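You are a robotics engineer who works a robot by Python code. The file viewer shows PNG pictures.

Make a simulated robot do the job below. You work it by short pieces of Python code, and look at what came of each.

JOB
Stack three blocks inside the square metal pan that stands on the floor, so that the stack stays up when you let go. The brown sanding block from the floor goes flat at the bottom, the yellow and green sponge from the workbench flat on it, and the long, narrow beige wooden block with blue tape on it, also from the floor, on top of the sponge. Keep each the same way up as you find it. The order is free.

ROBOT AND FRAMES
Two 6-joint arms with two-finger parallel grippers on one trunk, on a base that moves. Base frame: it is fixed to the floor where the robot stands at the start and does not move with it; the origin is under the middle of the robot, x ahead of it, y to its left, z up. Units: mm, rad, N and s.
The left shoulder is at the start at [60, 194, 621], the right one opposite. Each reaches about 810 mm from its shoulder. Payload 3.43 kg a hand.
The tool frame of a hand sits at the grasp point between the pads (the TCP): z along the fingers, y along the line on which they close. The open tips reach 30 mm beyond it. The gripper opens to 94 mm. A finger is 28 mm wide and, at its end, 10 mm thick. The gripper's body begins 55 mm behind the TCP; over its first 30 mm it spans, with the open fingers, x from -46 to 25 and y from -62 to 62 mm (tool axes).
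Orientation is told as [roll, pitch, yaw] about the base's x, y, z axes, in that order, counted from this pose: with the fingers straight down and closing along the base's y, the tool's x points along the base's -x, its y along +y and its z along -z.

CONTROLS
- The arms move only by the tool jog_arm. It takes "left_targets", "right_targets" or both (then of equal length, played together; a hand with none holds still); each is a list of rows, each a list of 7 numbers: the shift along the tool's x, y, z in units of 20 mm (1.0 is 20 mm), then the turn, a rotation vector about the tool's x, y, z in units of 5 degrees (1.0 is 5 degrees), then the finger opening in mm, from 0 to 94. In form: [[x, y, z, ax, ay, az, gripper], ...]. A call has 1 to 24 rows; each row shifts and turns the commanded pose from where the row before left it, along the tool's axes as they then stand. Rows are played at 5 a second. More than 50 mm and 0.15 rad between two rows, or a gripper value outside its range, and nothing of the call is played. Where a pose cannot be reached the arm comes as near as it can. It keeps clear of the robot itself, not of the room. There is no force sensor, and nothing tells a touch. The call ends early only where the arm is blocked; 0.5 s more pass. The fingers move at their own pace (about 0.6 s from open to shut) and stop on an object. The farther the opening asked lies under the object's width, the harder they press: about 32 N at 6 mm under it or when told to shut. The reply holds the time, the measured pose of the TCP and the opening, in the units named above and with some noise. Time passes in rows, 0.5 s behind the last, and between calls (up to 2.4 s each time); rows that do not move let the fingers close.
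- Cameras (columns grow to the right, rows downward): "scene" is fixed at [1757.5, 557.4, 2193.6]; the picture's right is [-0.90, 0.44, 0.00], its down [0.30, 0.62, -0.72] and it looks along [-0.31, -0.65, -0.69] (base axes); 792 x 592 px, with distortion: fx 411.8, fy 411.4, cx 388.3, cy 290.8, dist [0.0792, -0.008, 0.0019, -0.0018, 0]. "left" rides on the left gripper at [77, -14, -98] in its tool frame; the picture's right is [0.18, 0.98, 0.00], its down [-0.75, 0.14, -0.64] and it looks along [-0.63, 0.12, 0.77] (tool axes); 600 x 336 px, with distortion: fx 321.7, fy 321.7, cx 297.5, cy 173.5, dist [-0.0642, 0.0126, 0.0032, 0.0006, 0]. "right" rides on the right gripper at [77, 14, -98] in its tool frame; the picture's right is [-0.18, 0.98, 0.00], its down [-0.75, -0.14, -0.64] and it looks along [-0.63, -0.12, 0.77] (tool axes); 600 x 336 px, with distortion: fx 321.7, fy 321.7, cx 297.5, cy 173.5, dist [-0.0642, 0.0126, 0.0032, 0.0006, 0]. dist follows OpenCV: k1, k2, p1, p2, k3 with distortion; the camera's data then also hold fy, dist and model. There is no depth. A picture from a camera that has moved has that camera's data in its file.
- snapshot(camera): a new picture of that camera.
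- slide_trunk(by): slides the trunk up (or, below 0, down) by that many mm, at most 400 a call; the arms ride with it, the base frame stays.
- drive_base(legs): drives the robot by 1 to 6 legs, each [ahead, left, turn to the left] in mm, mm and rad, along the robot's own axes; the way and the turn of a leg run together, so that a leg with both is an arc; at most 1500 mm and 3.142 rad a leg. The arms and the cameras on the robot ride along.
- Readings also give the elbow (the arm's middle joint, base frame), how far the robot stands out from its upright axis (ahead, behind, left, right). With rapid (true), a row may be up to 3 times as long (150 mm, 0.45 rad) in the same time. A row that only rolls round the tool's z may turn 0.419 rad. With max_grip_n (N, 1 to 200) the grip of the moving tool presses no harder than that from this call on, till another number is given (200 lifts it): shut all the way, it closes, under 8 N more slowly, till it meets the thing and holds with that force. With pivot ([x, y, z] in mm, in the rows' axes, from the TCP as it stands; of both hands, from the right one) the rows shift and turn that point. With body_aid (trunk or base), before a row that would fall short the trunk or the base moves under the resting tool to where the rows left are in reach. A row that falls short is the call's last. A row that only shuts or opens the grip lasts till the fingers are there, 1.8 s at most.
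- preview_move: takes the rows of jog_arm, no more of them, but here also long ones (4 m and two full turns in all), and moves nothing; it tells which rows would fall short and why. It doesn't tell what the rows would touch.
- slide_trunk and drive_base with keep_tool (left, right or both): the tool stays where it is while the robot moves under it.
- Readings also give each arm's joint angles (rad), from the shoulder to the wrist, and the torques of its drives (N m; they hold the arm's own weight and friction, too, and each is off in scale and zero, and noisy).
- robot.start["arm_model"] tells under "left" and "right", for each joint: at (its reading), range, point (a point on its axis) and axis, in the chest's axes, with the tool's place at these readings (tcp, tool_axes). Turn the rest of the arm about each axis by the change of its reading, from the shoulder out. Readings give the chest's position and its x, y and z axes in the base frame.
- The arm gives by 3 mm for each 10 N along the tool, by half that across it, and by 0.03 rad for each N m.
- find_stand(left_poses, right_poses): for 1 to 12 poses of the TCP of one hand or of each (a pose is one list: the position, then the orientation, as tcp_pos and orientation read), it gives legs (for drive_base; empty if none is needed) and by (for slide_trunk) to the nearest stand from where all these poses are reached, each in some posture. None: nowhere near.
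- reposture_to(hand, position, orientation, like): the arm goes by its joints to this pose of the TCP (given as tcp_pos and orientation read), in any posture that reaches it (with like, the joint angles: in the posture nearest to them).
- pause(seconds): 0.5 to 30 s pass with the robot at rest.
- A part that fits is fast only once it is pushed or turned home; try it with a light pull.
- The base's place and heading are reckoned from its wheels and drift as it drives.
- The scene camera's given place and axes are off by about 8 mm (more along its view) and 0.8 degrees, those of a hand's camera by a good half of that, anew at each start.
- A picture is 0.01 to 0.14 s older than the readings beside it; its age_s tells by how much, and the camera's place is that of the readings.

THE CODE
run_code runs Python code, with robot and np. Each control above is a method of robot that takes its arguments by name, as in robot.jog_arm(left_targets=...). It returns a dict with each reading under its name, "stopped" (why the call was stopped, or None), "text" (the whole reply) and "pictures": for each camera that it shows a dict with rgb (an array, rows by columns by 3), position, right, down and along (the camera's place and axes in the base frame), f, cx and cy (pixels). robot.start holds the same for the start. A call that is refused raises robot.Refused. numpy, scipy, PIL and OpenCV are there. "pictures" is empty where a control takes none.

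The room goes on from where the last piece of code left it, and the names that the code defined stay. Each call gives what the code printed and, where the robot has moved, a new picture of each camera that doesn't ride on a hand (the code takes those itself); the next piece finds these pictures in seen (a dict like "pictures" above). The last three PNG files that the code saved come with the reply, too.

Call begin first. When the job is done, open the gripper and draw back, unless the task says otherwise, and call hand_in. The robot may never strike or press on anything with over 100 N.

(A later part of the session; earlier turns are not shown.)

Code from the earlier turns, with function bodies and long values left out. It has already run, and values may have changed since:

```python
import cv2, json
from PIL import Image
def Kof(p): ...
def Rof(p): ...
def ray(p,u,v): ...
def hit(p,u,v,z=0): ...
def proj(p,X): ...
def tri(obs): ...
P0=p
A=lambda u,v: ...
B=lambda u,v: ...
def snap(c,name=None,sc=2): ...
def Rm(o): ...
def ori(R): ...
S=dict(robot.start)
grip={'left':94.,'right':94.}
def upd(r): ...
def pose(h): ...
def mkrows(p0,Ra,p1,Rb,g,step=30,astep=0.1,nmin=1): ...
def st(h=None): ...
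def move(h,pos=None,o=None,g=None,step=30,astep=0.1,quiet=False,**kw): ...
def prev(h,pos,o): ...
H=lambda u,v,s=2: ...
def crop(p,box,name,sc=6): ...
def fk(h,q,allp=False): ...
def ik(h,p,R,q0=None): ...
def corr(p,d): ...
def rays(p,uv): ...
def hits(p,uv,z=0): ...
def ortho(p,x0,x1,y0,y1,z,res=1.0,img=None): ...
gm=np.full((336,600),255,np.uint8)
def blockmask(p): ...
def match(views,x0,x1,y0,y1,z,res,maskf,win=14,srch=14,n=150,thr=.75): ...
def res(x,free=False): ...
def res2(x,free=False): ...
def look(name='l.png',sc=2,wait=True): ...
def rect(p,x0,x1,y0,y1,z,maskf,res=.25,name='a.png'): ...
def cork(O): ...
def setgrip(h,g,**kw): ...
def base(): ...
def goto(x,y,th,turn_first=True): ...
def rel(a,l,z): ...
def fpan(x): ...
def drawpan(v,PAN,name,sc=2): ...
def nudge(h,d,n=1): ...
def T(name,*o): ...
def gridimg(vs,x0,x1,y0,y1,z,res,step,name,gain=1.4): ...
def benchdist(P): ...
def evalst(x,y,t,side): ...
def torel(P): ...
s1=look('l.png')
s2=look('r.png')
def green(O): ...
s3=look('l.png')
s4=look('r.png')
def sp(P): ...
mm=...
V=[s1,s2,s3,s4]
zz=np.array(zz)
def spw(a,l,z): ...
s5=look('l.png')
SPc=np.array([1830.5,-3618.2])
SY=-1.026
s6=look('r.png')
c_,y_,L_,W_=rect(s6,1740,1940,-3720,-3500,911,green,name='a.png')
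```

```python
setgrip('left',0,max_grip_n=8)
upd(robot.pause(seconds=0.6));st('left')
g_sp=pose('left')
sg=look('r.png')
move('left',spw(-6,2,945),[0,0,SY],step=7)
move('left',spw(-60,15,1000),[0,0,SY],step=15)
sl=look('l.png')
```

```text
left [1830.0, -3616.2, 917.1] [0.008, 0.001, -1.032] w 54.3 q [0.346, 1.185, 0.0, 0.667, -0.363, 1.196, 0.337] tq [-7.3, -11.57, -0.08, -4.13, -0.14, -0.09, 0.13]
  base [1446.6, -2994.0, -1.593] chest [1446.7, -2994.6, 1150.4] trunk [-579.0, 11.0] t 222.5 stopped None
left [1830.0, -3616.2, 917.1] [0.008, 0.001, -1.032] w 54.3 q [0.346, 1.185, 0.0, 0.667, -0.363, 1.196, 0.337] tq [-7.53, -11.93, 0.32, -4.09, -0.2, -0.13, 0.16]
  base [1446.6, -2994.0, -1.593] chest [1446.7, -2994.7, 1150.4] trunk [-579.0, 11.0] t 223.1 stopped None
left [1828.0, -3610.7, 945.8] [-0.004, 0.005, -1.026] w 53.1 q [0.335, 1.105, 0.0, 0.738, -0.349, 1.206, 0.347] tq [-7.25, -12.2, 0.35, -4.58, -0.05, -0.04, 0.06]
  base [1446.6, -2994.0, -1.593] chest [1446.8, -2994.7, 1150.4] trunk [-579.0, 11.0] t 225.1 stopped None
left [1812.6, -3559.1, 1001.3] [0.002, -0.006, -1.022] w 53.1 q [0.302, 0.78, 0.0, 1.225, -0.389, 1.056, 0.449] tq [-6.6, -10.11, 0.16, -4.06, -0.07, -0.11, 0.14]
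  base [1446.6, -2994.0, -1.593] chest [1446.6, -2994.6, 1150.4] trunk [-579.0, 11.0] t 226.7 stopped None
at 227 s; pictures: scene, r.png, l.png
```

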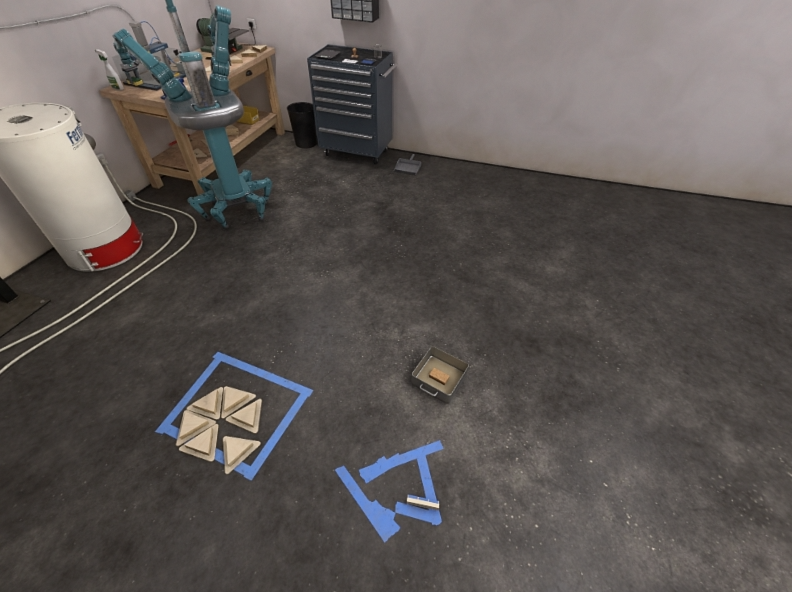

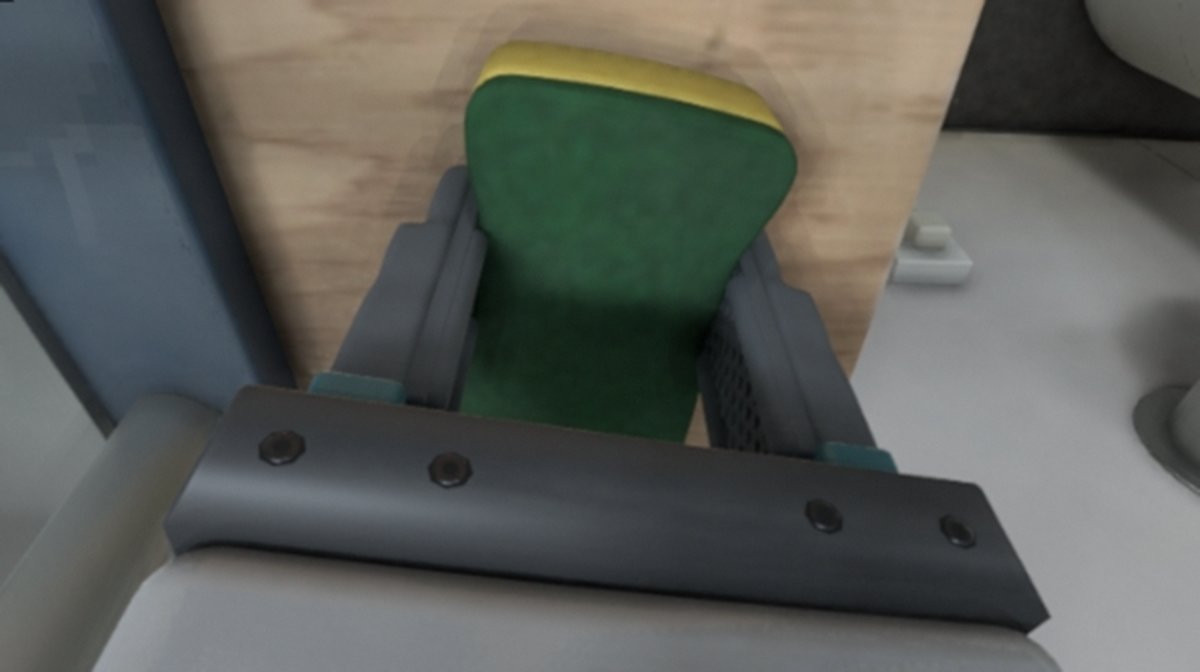

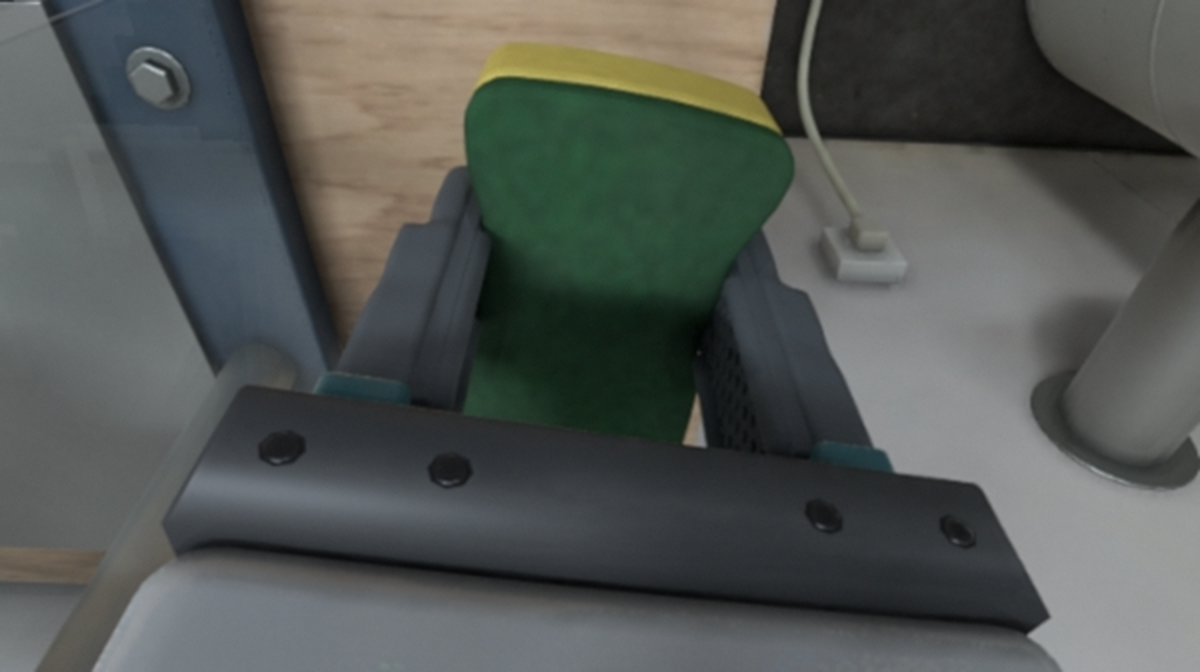

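```python
move('left',spw(-200,30,1090),[0,0,SY],step=25)
th=base()[2]
move('left',rel(350,200,1130),[0,0,th],step=25)
r=upd(robot.drive_base(legs=[[-300,0,0],[-250,-40,0]]));st('left')
v=look('l.png')
sc=robot.snapshot(camera='scene')['pictures']['scene']
a=np.hstack([P0['rgb'][0:230,80:300],sc['rgb'][0:230,80:300]]);Image.fromarray(a).resize((1760,920),Image.LANCZOS).save('a.png')
```

```text
left [1753.1, -3431.2, 1090.0] [0.003, 0.003, -1.024] w 53.1 q [0.175, 0.267, 0.0, 1.866, -0.419, 0.993, 0.627] tq [-4.56, -6.52, 0.05, -3.3, -0.12, -0.06, 0.16]
  base [1446.6, -2994.0, -1.593] chest [1445.6, -2994.7, 1149.7] trunk [-579.0, 11.0] t 229.7 stopped None
left [1638.7, -3349.0, 1131.8] [-0.001, 0.001, -1.593] w 53.1 q [-0.201, 0.04, 0.0, 2.169, -0.398, 1.042, 0.424] tq [-2.89, -2.85, 0.09, -3.88, -0.05, -0.1, 0.02]
  base [1446.6, -2994.0, -1.593] chest [1445.9, -2994.7, 1149.7] trunk [-579.0, 11.0] t 231.6 stopped None
left [1610.7, -2795.3, 1131.2] [-0.002, 0.001, -1.593] w 53.1 q [-0.201, 0.038, 0.0, 2.169, -0.396, 1.042, 0.424] tq [-3.23, -3.3, 0.43, -3.75, -0.2, -0.15, 0.12]
  base [1420.1, -2443.6, -1.596] chest [1419.8, -2442.7, 1151.1] trunk [-579.0, 11.0] t 240.0 stopped None
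at 241 s; pictures: scene, l.png, a.png
```

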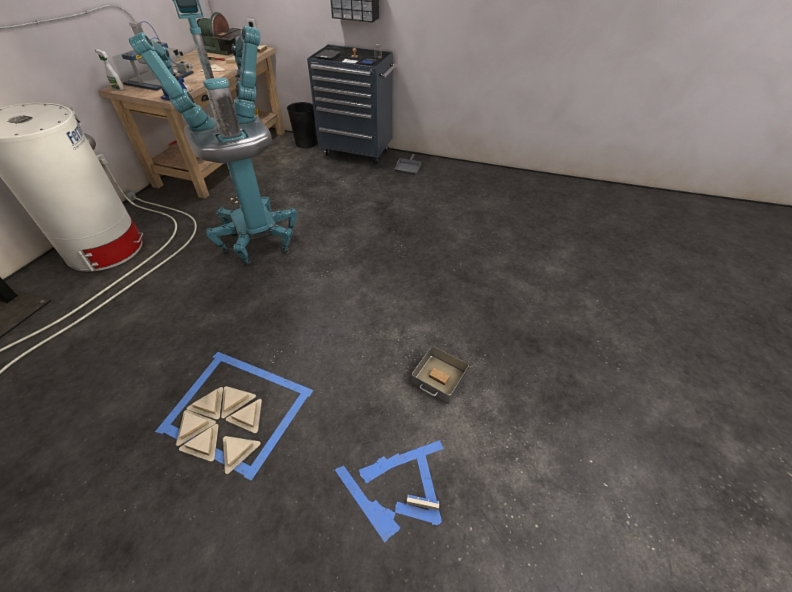

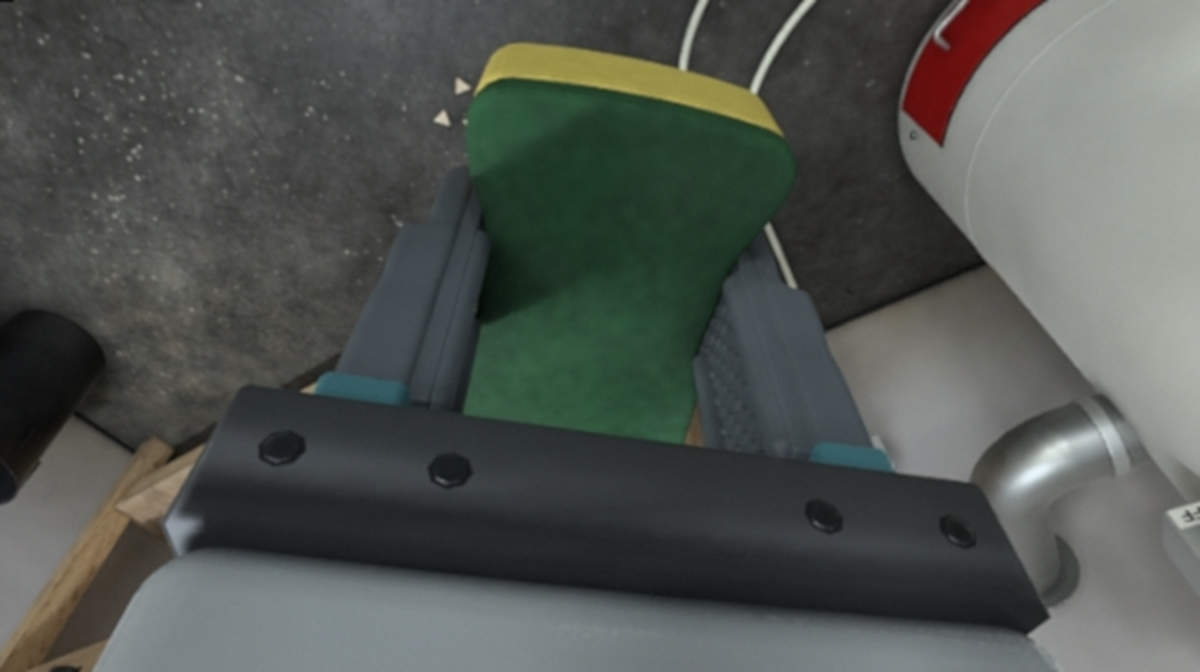

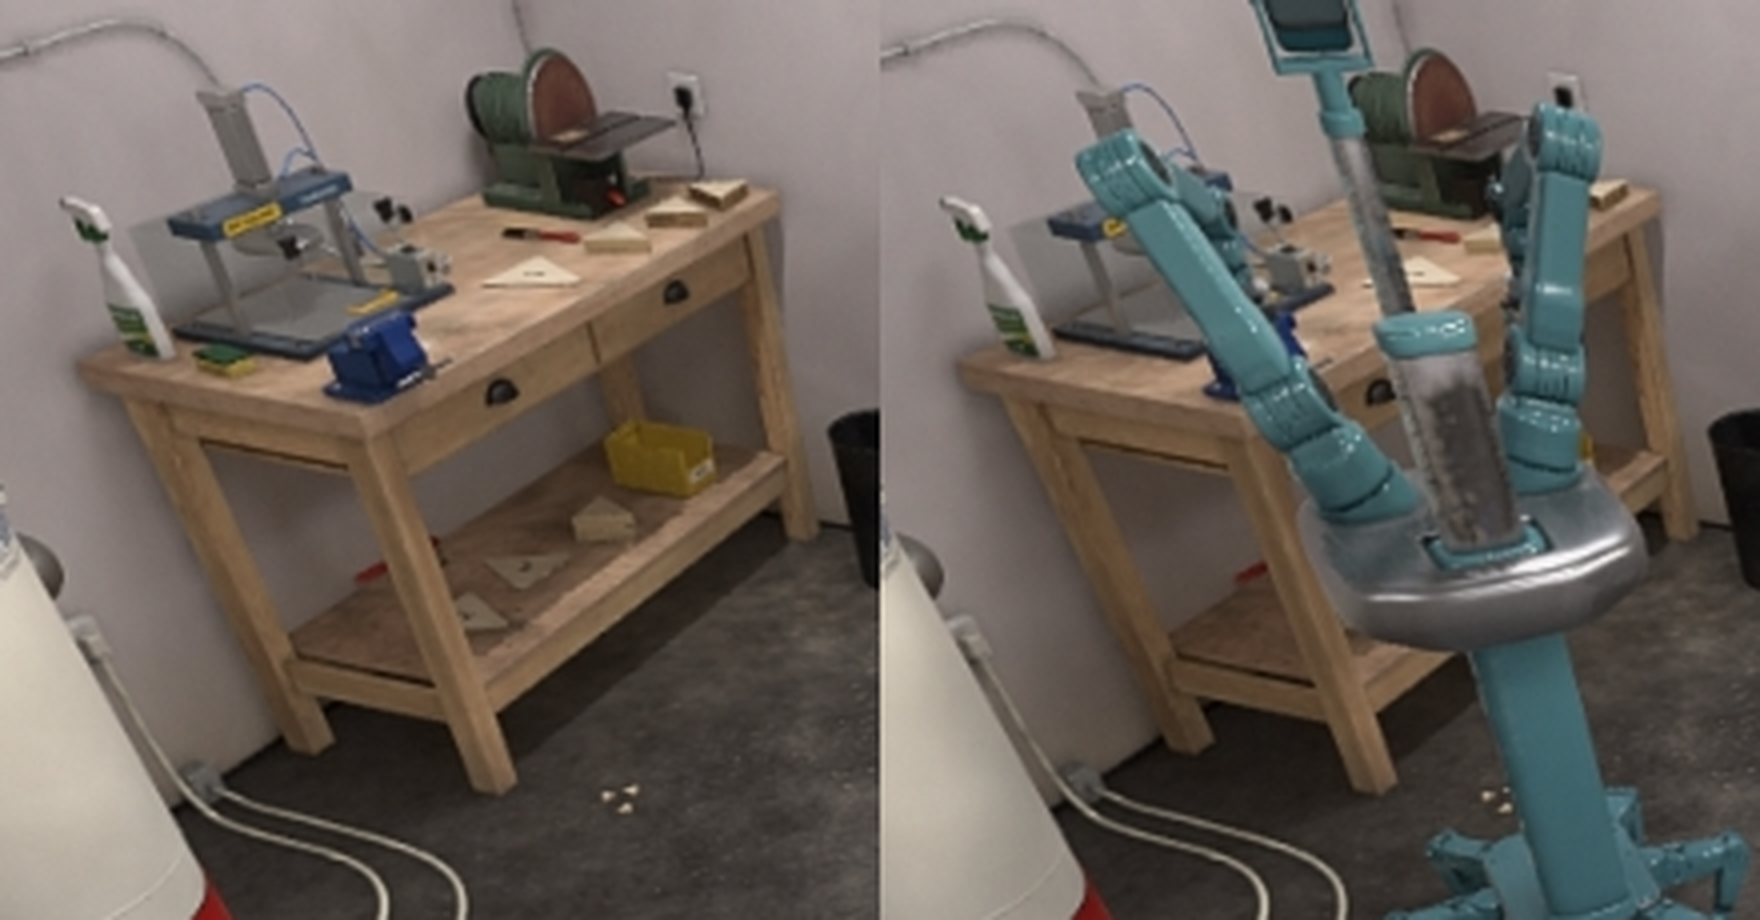

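```python
upd(robot.slide_trunk(by=-300))
goto(1300,-1450,1.75)
upd(robot.slide_trunk(by=-270))
goto(base()[0],base()[1],2.07)
v=look('l.png');print(S['text'])
```

```text
left [1186.4, -1115.2, 830.9] [-0.002, 0.002, 1.643] w 53.1 q [-0.197, 0.04, 0.0, 2.175, -0.398, 1.035, 0.424] tq [-3.01, -3.22, -0.03, -3.76, -0.13, -0.06, 0.07]
  base [1407.5, -1449.5, 1.639] chest [1410.1, -1447.6, 852.4] trunk [-281.0, 309.0] t 276.6 stopped None
left [1065.2, -1243.6, 561.5] [-0.004, 0.001, 2.088] w 53.1 q [-0.195, 0.044, 0.0, 2.178, -0.4, 1.028, 0.426] tq [-2.96, -3.08, 0.23, -3.57, -0.15, -0.12, 0.14]
  base [1411.8, -1447.5, 2.086] chest [1410.2, -1448.8, 584.8] trunk [-13.0, 577.0] t 283.6 stopped None
time_s: 284.1
left_tcp_pos: [1065.1, -1243.7, 561.4]
left_orientation: [-0.004, 0.001, 2.088]
left_gripper_width: 53.1
left_joint angles: [-0.195, 0.044, 0.0, 2.178, -0.4, 1.028, 0.426]
left_joint torques: [-3.3, -3.31, 0.13, -4.0, -0.09, -0.1, 0.1]
left_elbow: [1100.1, -1495.9, 886.6]
right_tcp_pos: [1485.4, -1058.7, 541.7]
right_orientation: [-0.001, 0.001, 2.086]
right_gripper_width: 93.9
right_joint angles: [0.012, -0.115, 0.0, 2.349, -0.435, 0.949, 0.251]
right_joint torques: [-2.97, -4.37, 0.23, -4.68, 0.06, -0.12, -0.1]
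right_elbow: [1648.1, -1248.5, 883.9]
trunk travel left (down, up): [-13.0, 577.0]
robot x, y, heading: [1411.8, -1447.5, 2.086]
stands out: [399.0, 318.0, 358.0, 368.0]
chest position: [1410.2, -1448.7, 584.8]
chest axes: [[-0.4921, 0.8705, 0.0], [-0.8705, -0.4921, 0.0], [0.0, 0.0, 1.0]]
at 284 s; pictures: scene, l.png
```

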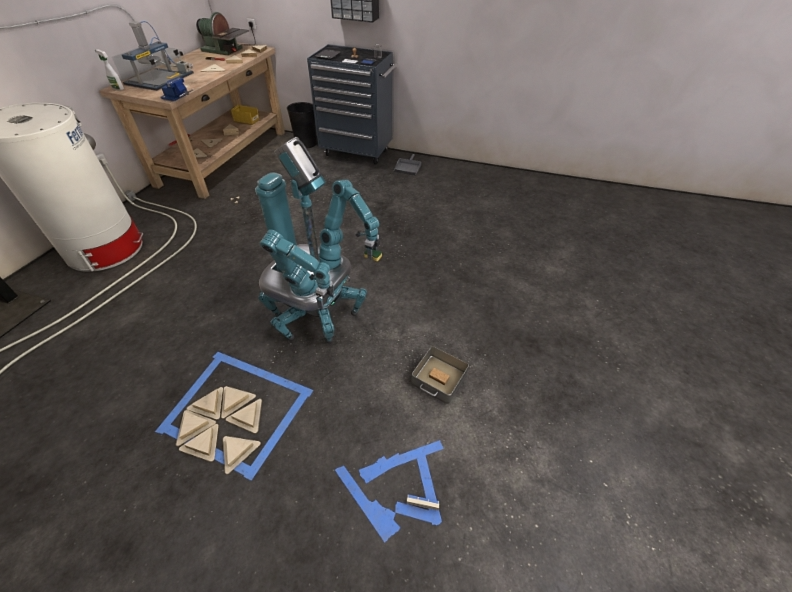

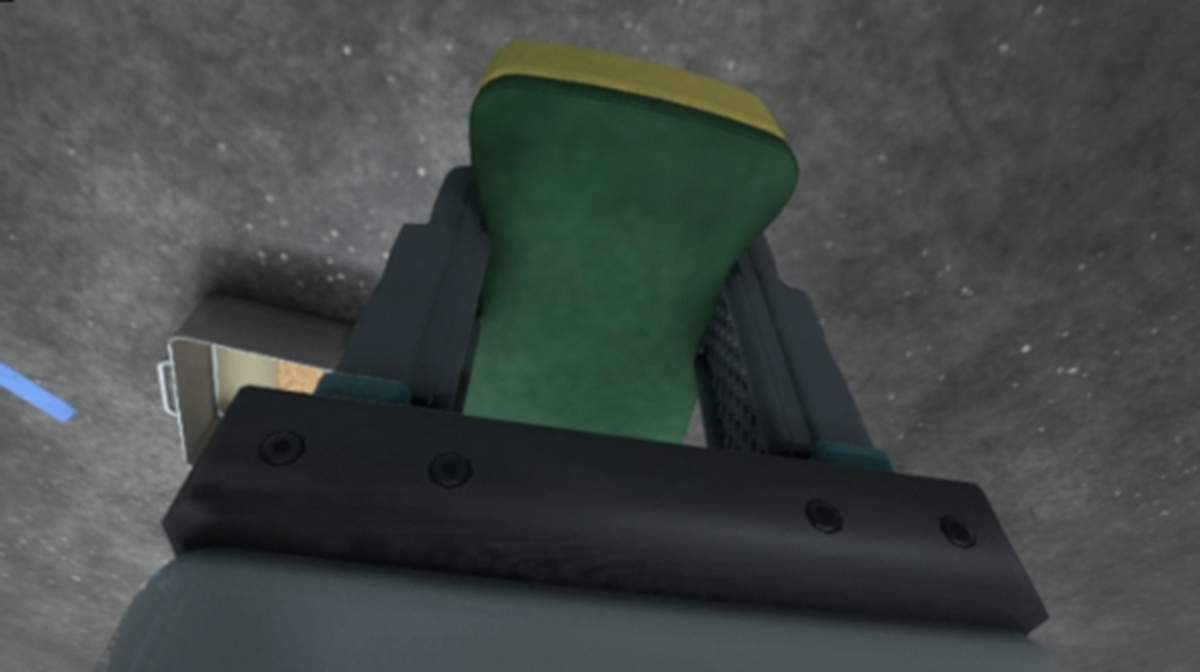

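```python
c0=hit(v,*H(167,336),99);c1=hit(v,*H(330,369),99);c2=hit(v,*H(189,460),99)
l_=(c1-c0)[:2];l_/=np.linalg.norm(l_);f_=np.array([l_[1],-l_[0]]);print(c0,c1,c2,np.arctan2(f_[1],f_[0]))
pc=c0[:2]+128*(l_+f_);pyaw=np.arctan2(f_[1],f_[0]);print(pc)
tg=pc-630*f_-160*l_;print(tg)
goto(*tg,pyaw)
upd(robot.slide_trunk(by=S['trunk travel left (down, up)'][0]))
th=base()[2]
move('left',rel(500,-80,300),[0,0.1,th]); va=look('l.png')
move('left',rel(500,400,300),[0,0.1,th]); vb=look('r.png')
```

```text
[1197.601 -623.703   99.   ] [1024.245 -703.661   99.   ] [1101.734 -409.481   99.   ] 2.002954036302965
[1027.758 -561.081]
[ 1436.912 -1066.148]
left [1108.7, -840.2, 562.4] [-0.004, 0.002, 2.006] w 53.1 q [-0.195, 0.044, 0.0, 2.178, -0.4, 1.028, 0.428] tq [-3.29, -3.45, 0.25, -3.96, -0.17, -0.12, 0.13]
  base [1432.1, -1073.3, 2.001] chest [1435.9, -1071.5, 582.6] trunk [-13.0, 577.0] t 290.1 stopped None
left [1295.8, -585.0, 299.9] [-0.002, 0.096, 2.003] w 53.1 q [-0.466, 1.318, 0.0, 1.173, -0.332, 0.929, 0.719] tq [-6.24, -10.91, 0.19, -3.09, -0.02, 0.03, 0.14]
  base [1432.1, -1073.6, 2.001] chest [1435.5, -1071.9, 571.4] trunk [0.0, 590.0] t 294.9 stopped None
left [859.2, -785.4, 299.6] [0.002, 0.102, 2.002] w 53.1 q [0.442, 0.923, 0.0, 1.353, -0.482, 0.866, -0.106] tq [-6.53, -10.6, 0.02, -2.56, -0.22, -0.07, 0.1]
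  base [1432.2, -1073.5, 2.001] chest [1435.6, -1071.9, 571.4] trunk [0.0, 590.0] t 299.1 stopped None
at 300 s; pictures: scene, l.png, r.png
```

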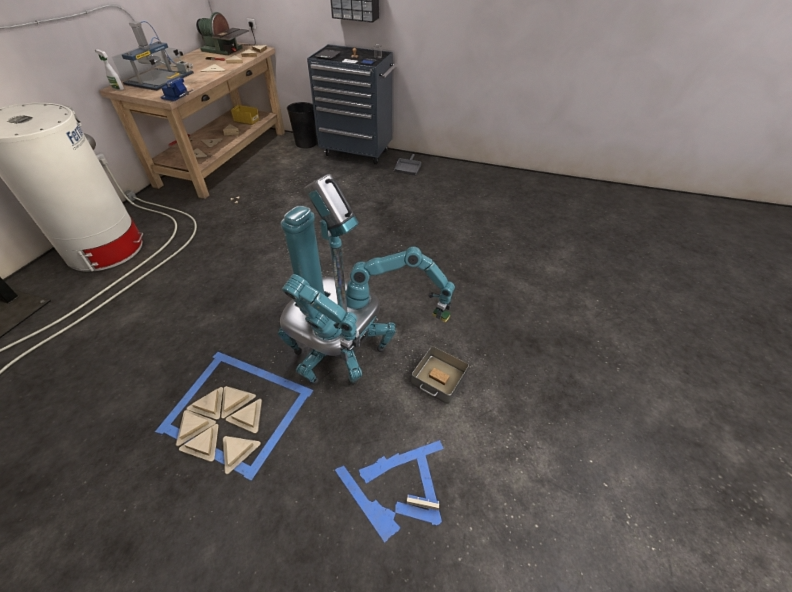

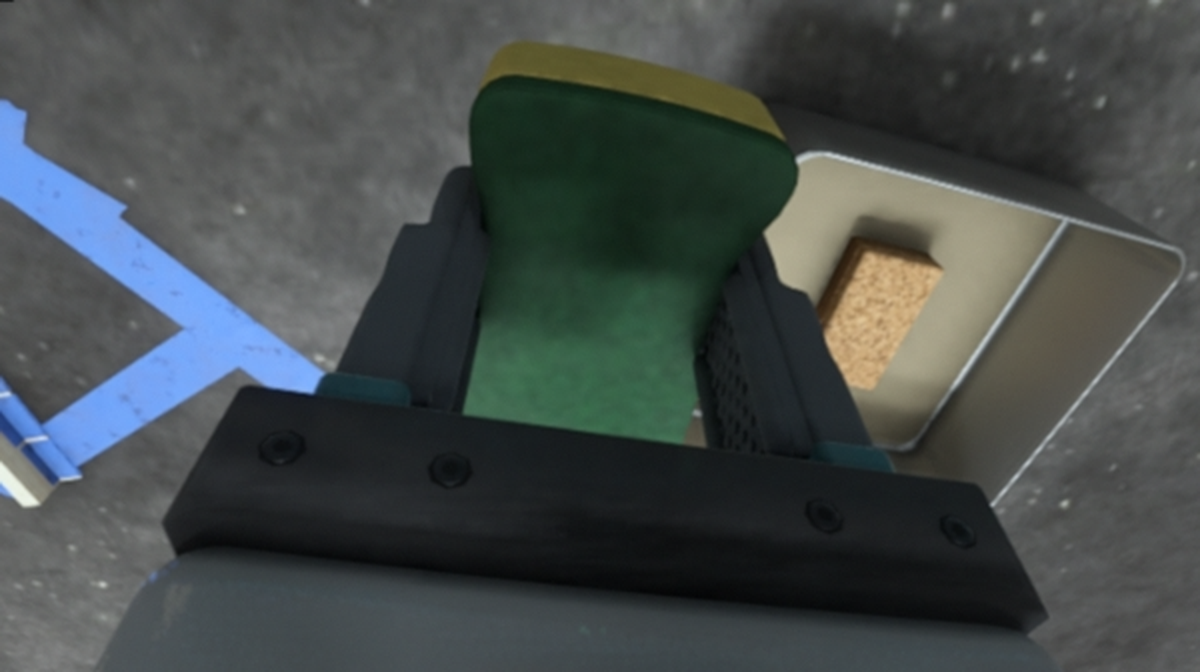

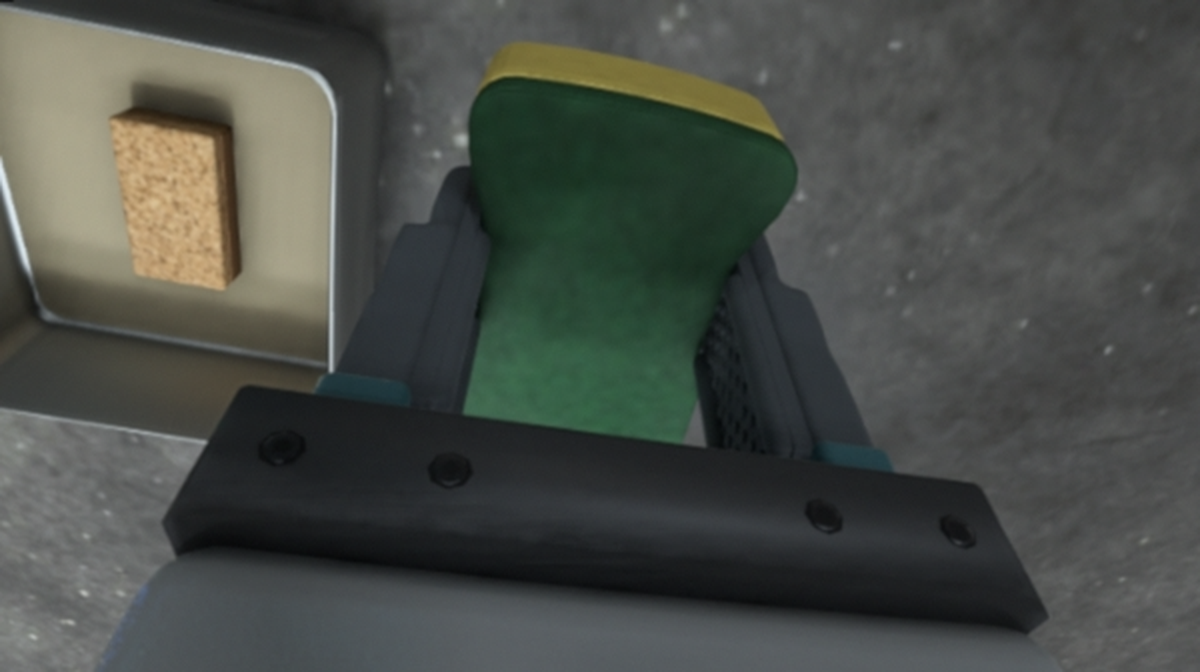

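```python
a=T('nl',(va,(942,268)),(vb,(214,133)));b=T('nr',(va,(866,251)),(vb,(110,118)));c=T('fl',(va,(873,390)),(vb,(222,291)))
bc=(b+c)/2;print(bc,torel(bc))
d=torel(bc)-[478,160,0]
move('left',rel(450,250,260),[0,0,th])
upd(robot.drive_base(legs=[[float(d[0]),float(d[1]),0]]));st('left')
th=base()[2]
move('left',rel(430,310,200),[0,0.0,th]); vb=look('r.png')
move('left',rel(430,10,200),[0,0.0,th]); va=look('l.png')
```

```text
nl [1019. -622.   28.] [[np.float64(0.5), np.float64(-1.7)], [np.float64(-0.2), np.float64(2.0)]]
nr [1074. -598.   31.] [[np.float64(0.3), np.float64(-1.0)], [np.float64(-0.0), np.float64(1.2)]]
fl [ 978. -522.   34.] [[np.float64(0.1), np.float64(-0.7)], [np.float64(-0.1), np.float64(0.8)]]
[1026.179 -560.17    32.357] [635.938 154.805  32.357]
left [1016.8, -768.6, 263.3] [0.001, -0.001, 1.999] w 53.1 q [0.229, 0.89, 0.0, 1.89, -0.911, 0.436, 0.616] tq [-5.52, -8.71, 0.09, -1.6, -0.11, -0.09, 0.06]
  base [1432.1, -1073.6, 2.001] chest [1435.4, -1071.9, 571.4] trunk [0.0, 590.0] t 301.2 stopped None
left [952.5, -623.1, 261.7] [0.001, -0.001, 1.999] w 53.1 q [0.23, 0.89, 0.0, 1.888, -0.906, 0.436, 0.609] tq [-5.89, -9.09, 0.43, -1.47, -0.2, -0.19, 0.13]
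  base [1375.1, -927.2, 2.008] chest [1373.4, -927.7, 571.3] trunk [-1.0, 589.0] t 304.4 stopped None
left [915.1, -669.0, 201.3] [-0.002, 0.004, 2.007] w 53.1 q [0.422, 1.002, 0.0, 1.847, -1.147, 0.349, 0.681] tq [-5.84, -8.71, 0.3, -0.7, -0.12, -0.06, 0.19]
  base [1375.1, -927.1, 2.008] chest [1373.5, -927.5, 571.3] trunk [-1.0, 589.0] t 305.5 stopped None
left [1180.9, -541.5, 201.4] [-0.004, -0.002, 2.011] w 53.1 q [-0.3, 1.285, 0.0, 1.724, -0.972, 0.405, 1.253] tq [-6.02, -9.71, 0.28, -0.94, -0.21, -0.18, 0.14]
  base [1375.0, -927.1, 2.008] chest [1373.2, -927.6, 571.3] trunk [-1.0, 589.0] t 308.5 stopped None
at 309 s; pictures: scene, r.png, l.png
```

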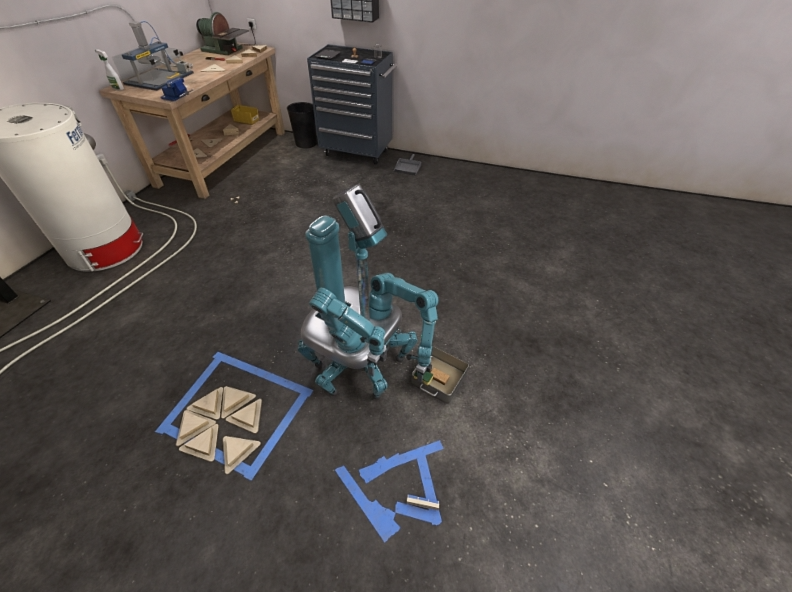

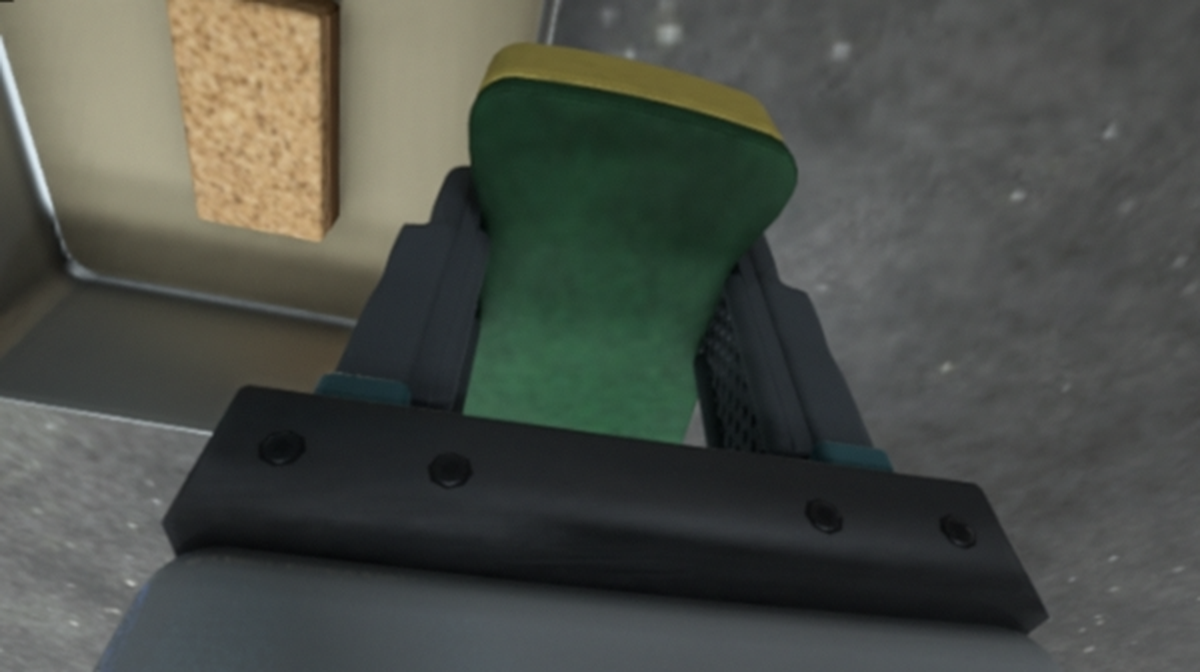

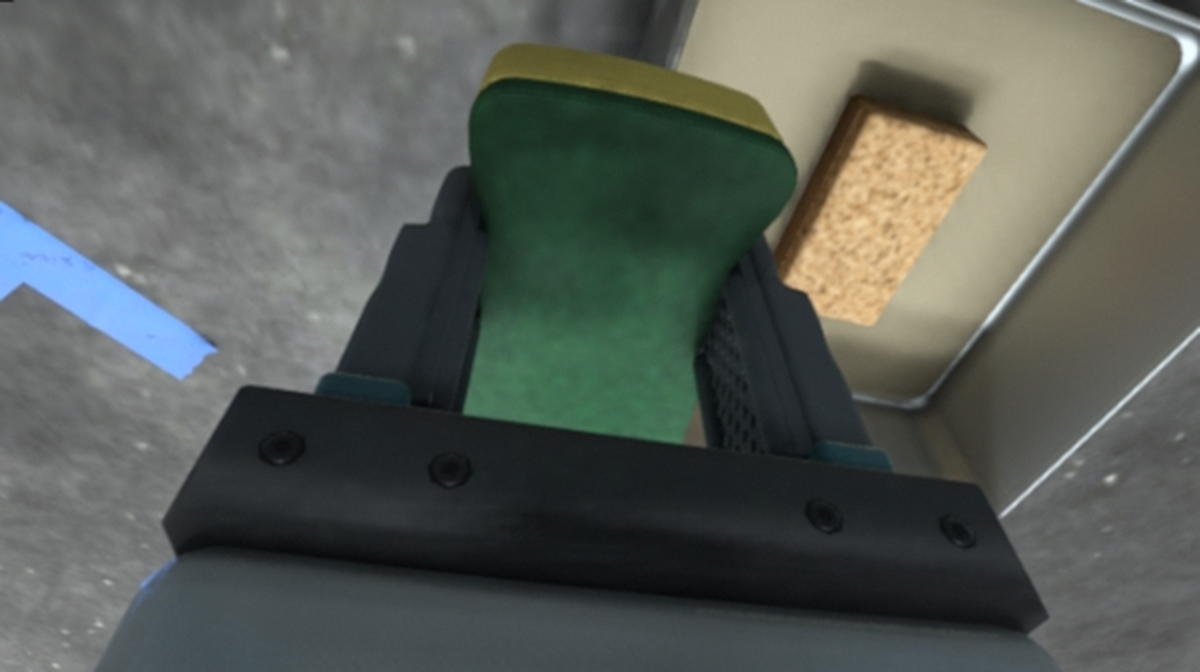

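```python
def cork2(O):
    h=cv2.cvtColor(O,cv2.COLOR_RGB2HSV);return (h[...,1]>75)&(h[...,0]<21)&(h[...,2]>165)
ra=rect(va,930,1120,-660,-460,33,cork2,name='a.png');rb=rect(vb,930,1120,-660,-460,33,cork2,name='b.png');print(ra,rb)
T('fl',(va,(874,326)),(vb,(321,241)))
BC=(ra[0]+rb[0])/2;BY=(ra[1]+rb[1])/2+np.pi
Image.fromarray(np.hstack([np.array(Image.open('a.png')),np.array(Image.open('b.png'))])).save('a.png')
move('left',[*BC,200],[0,0,BY])
move('left',[*BC,110],[0,0,BY],step=15)
v=look('l.png')
```

```text
(array([1025.453, -558.266], dtype=float32), np.float32(-1.1782683), np.float32(108.103065), np.float32(60.53459)) (array([1023.514, -560.821], dtype=float32), np.float32(-1.1869783), np.float32(107.132126), np.float32(60.5828))
fl [ 976. -521.   31.] [[np.float64(0.1), np.float64(-0.7)], [np.float64(-0.1), np.float64(0.7)]]
left [1025.5, -560.4, 200.9] [0.002, 0.001, 1.958] w 53.1 q [0.061, 1.166, 0.0, 1.693, -0.951, 0.436, 0.796] tq [-7.18, -9.27, -0.03, -1.39, -0.23, -0.01, 0.22]
  base [1375.1, -927.1, 2.008] chest [1373.4, -927.6, 571.3] trunk [-1.0, 589.0] t 310.7 stopped None
left [1024.4, -559.5, 108.2] [0.004, 0.001, 1.958] w 53.1 q [0.136, 1.431, 0.0, 1.459, -1.068, 0.401, 0.84] tq [-6.76, -9.91, -0.11, -0.31, -0.23, -0.25, 0.17]
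  base [1375.1, -927.1, 2.008] chest [1373.4, -927.6, 571.3] trunk [-1.0, 589.0] t 313.1 stopped None
at 314 s; pictures: scene, b.png, a.png, l.png
```

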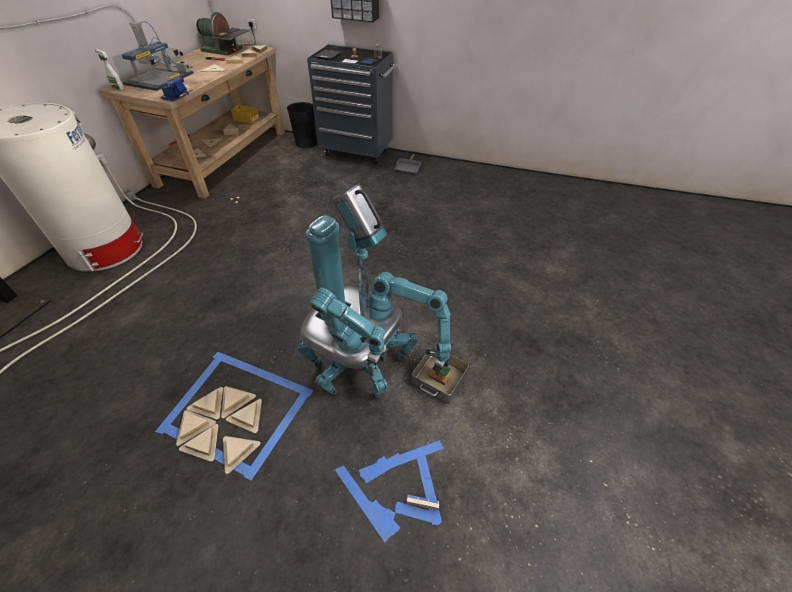

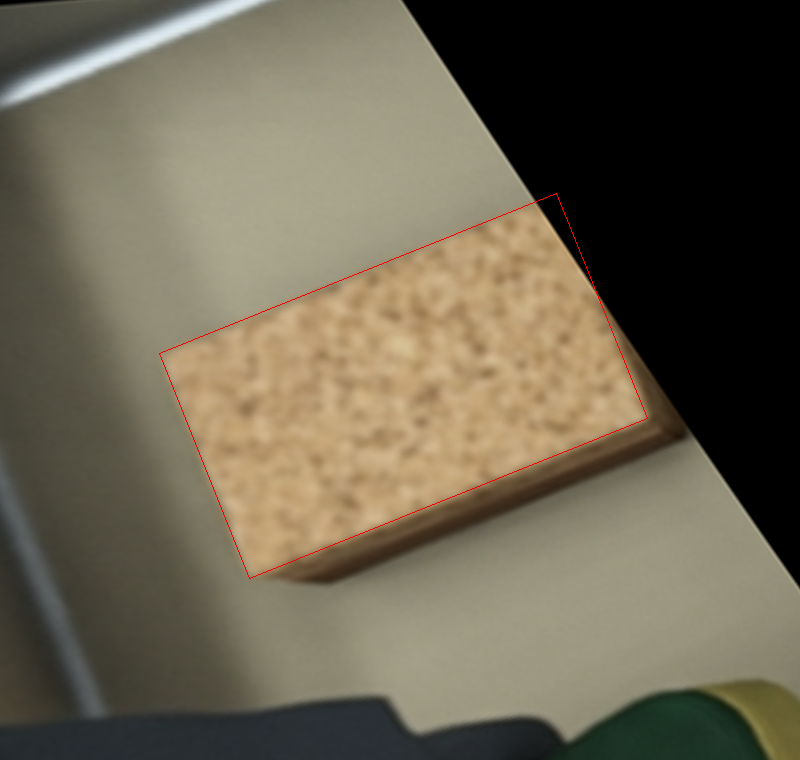

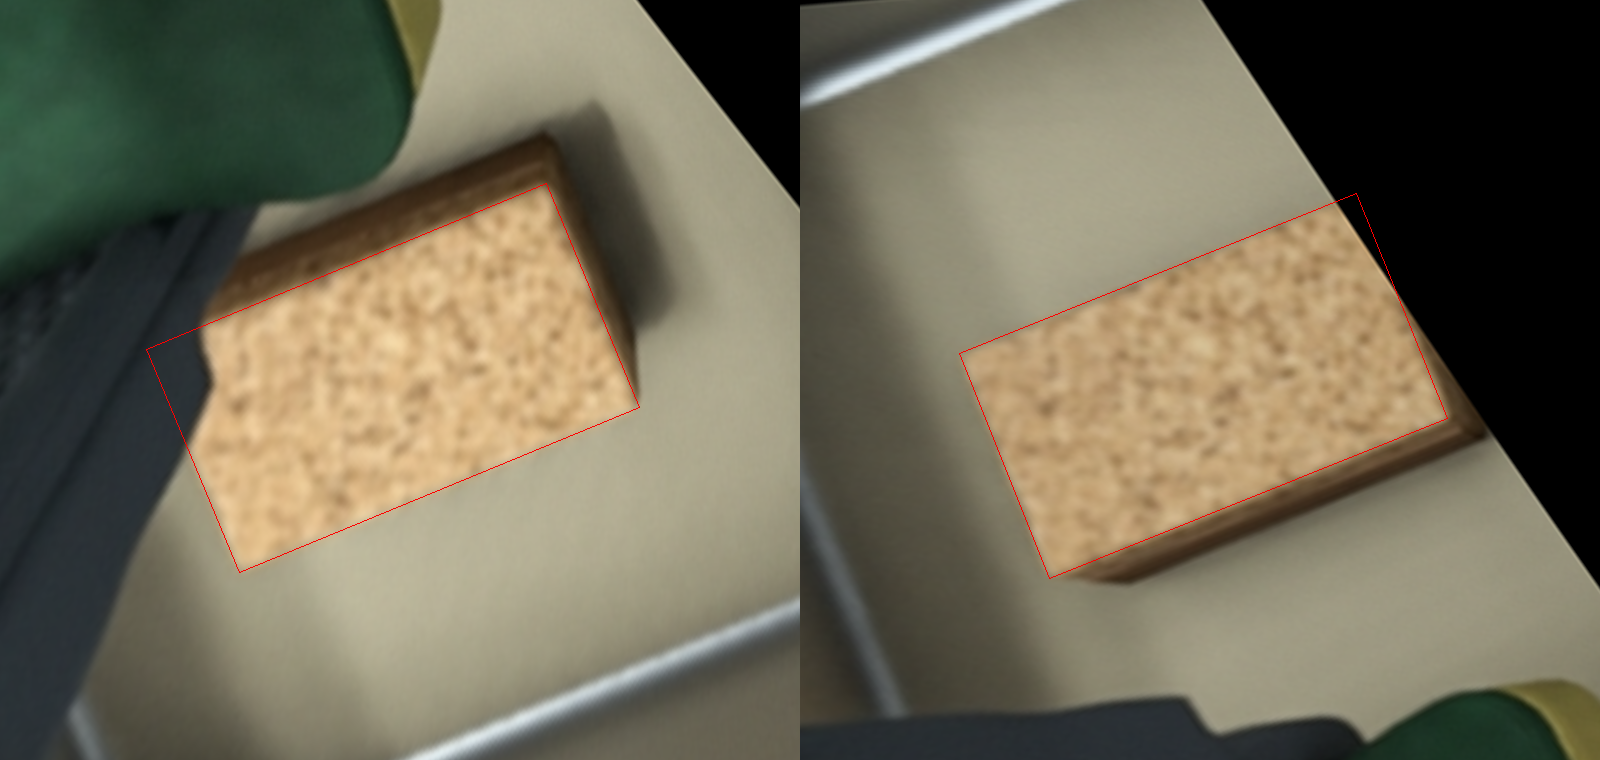

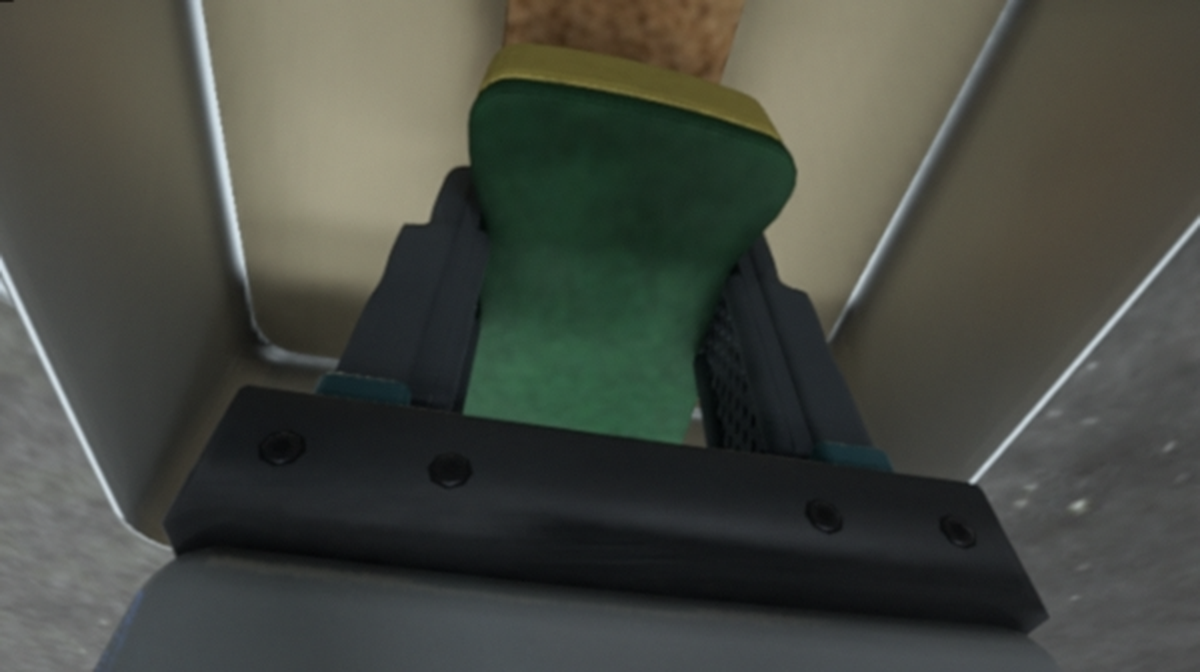

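```python
tgt=BC-2*np.array([np.cos(BY),np.sin(BY)])
move('left',[*tgt,78],[0,0,BY],step=8)
v=look('r.png')
move('left',[*tgt,69.5],[0,0,BY],step=3)
v=look('l.png')
```

```text
left [1025.5, -559.8, 78.1] [-0.005, -0.001, 1.96] w 53.1 q [0.164, 1.52, 0.0, 1.37, -1.077, 0.389, 0.826] tq [-6.42, -8.91, 0.13, -0.85, -0.11, -0.2, 0.17]
  base [1375.1, -927.1, 2.008] chest [1373.4, -927.6, 571.3] trunk [-1.0, 589.0] t 314.9 stopped None
left [1025.6, -561.6, 71.1] [0.004, 0.001, 1.958] w 53.1 q [0.169, 1.543, 0.0, 1.346, -1.084, 0.396, 0.826] tq [-5.46, -9.07, 0.28, -0.04, -0.17, 0.02, 0.22]
  base [1375.1, -927.1, 2.008] chest [1373.5, -927.7, 571.4] trunk [-1.0, 589.0] t 316.3 stopped None
at 317 s; pictures: scene, r.png, l.png
```

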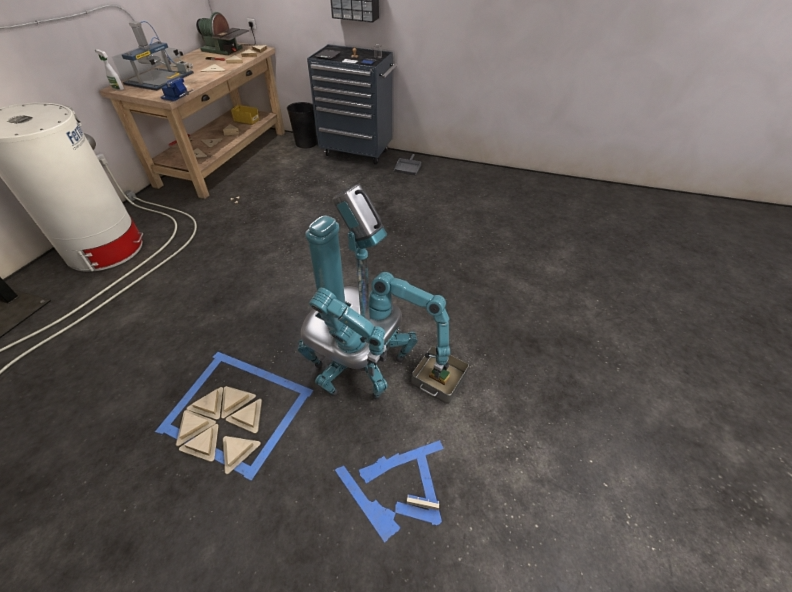

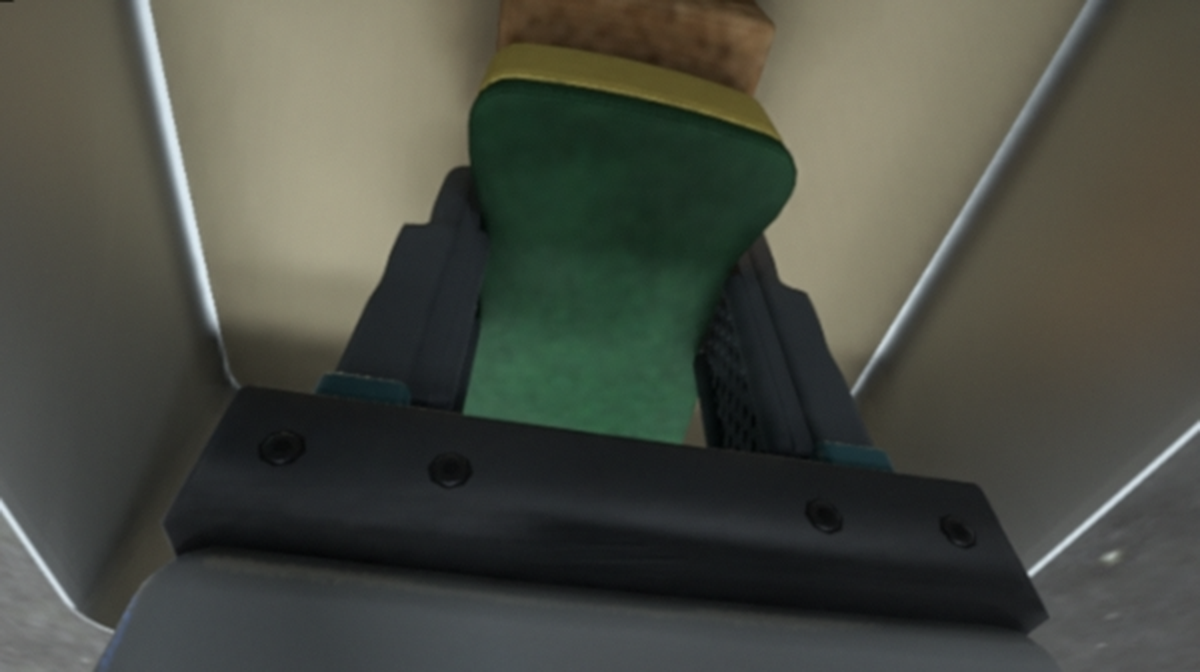

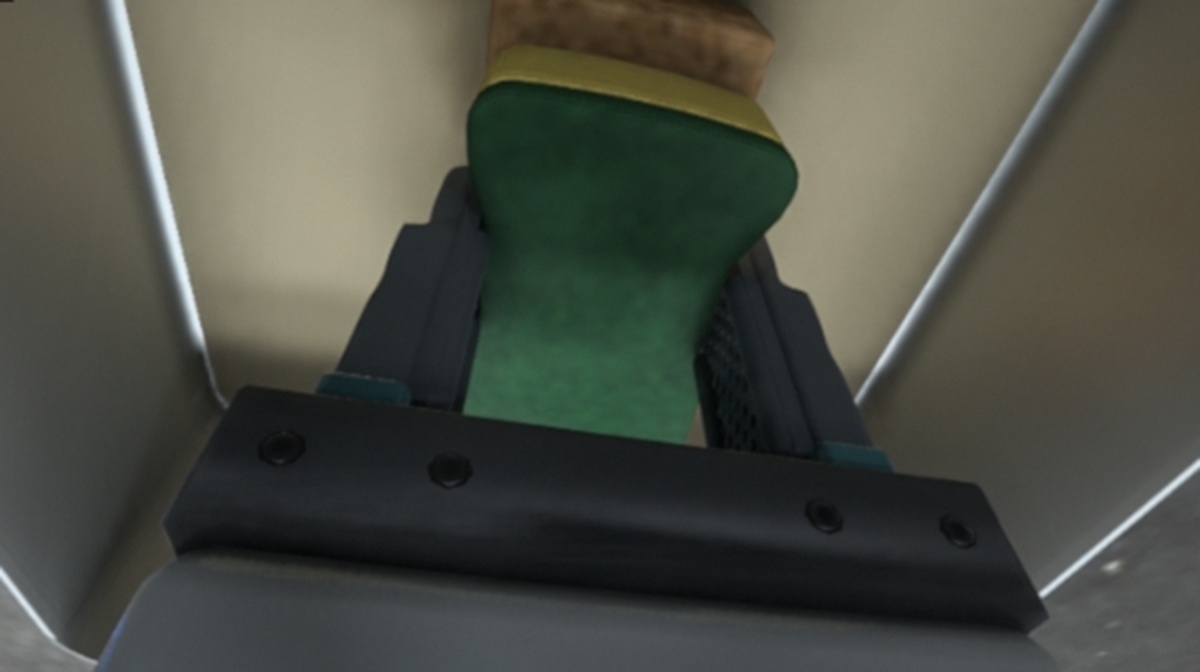

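```python
r=upd(robot.jog_arm(left_targets=[[0,0,0,0,0,0,g] for g in (56,60,64,68,74,80,86,86)]));grip['left']=86;st('left')
v=look('r.png')
nudge('left',[0,0,70],7)
move('left',[*(BC-50*np.array([np.cos(BY),np.sin(BY)])),170],[0,0,BY],g=94)
v1=look('l.png')
print(BC,BY-np.pi,rect(v1,930,1120,-660,-460,64,green,name='a.png'))
```

```text
left [1025.4, -562.7, 69.7] [0.006, 0.003, 1.958] w 86.4 q [0.168, 1.545, 0.0, 1.346, -1.089, 0.398, 0.831] tq [-7.01, -9.75, 0.21, -0.96, -0.14, -0.13, 0.11]
  base [1375.1, -927.1, 2.008] chest [1373.4, -927.6, 571.3] trunk [-1.0, 589.0] t 318.6 stopped None
left [1025.8, -561.8, 140.1] [0.006, 0.003, 1.958] w 86.4 q [0.113, 1.335, 0.0, 1.56, -1.063, 0.407, 0.86] tq [-6.58, -10.0, 0.31, -1.63, -0.06, 0.01, 0.15]
  base [1375.1, -927.1, 2.008] chest [1373.4, -927.6, 571.3] trunk [-1.0, 589.0] t 321.0 stopped None
left [1043.7, -604.9, 168.4] [-0.004, -0.004, 1.958] w 94.0 q [0.11, 1.203, 0.0, 1.845, -1.431, 0.347, 1.258] tq [-6.41, -8.49, 0.21, -0.51, -0.14, -0.05, 0.1]
  base [1375.1, -927.1, 2.008] chest [1373.3, -927.5, 571.3] trunk [-1.0, 589.0] t 321.9 stopped None
[1024.484 -559.543] -1.1826234 (array([1021.181, -554.884], dtype=float32), np.float32(-1.2028148), np.float32(95.86582), np.float32(63.970543))
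at 322 s; pictures: scene, r.png, l.png, a.png
```

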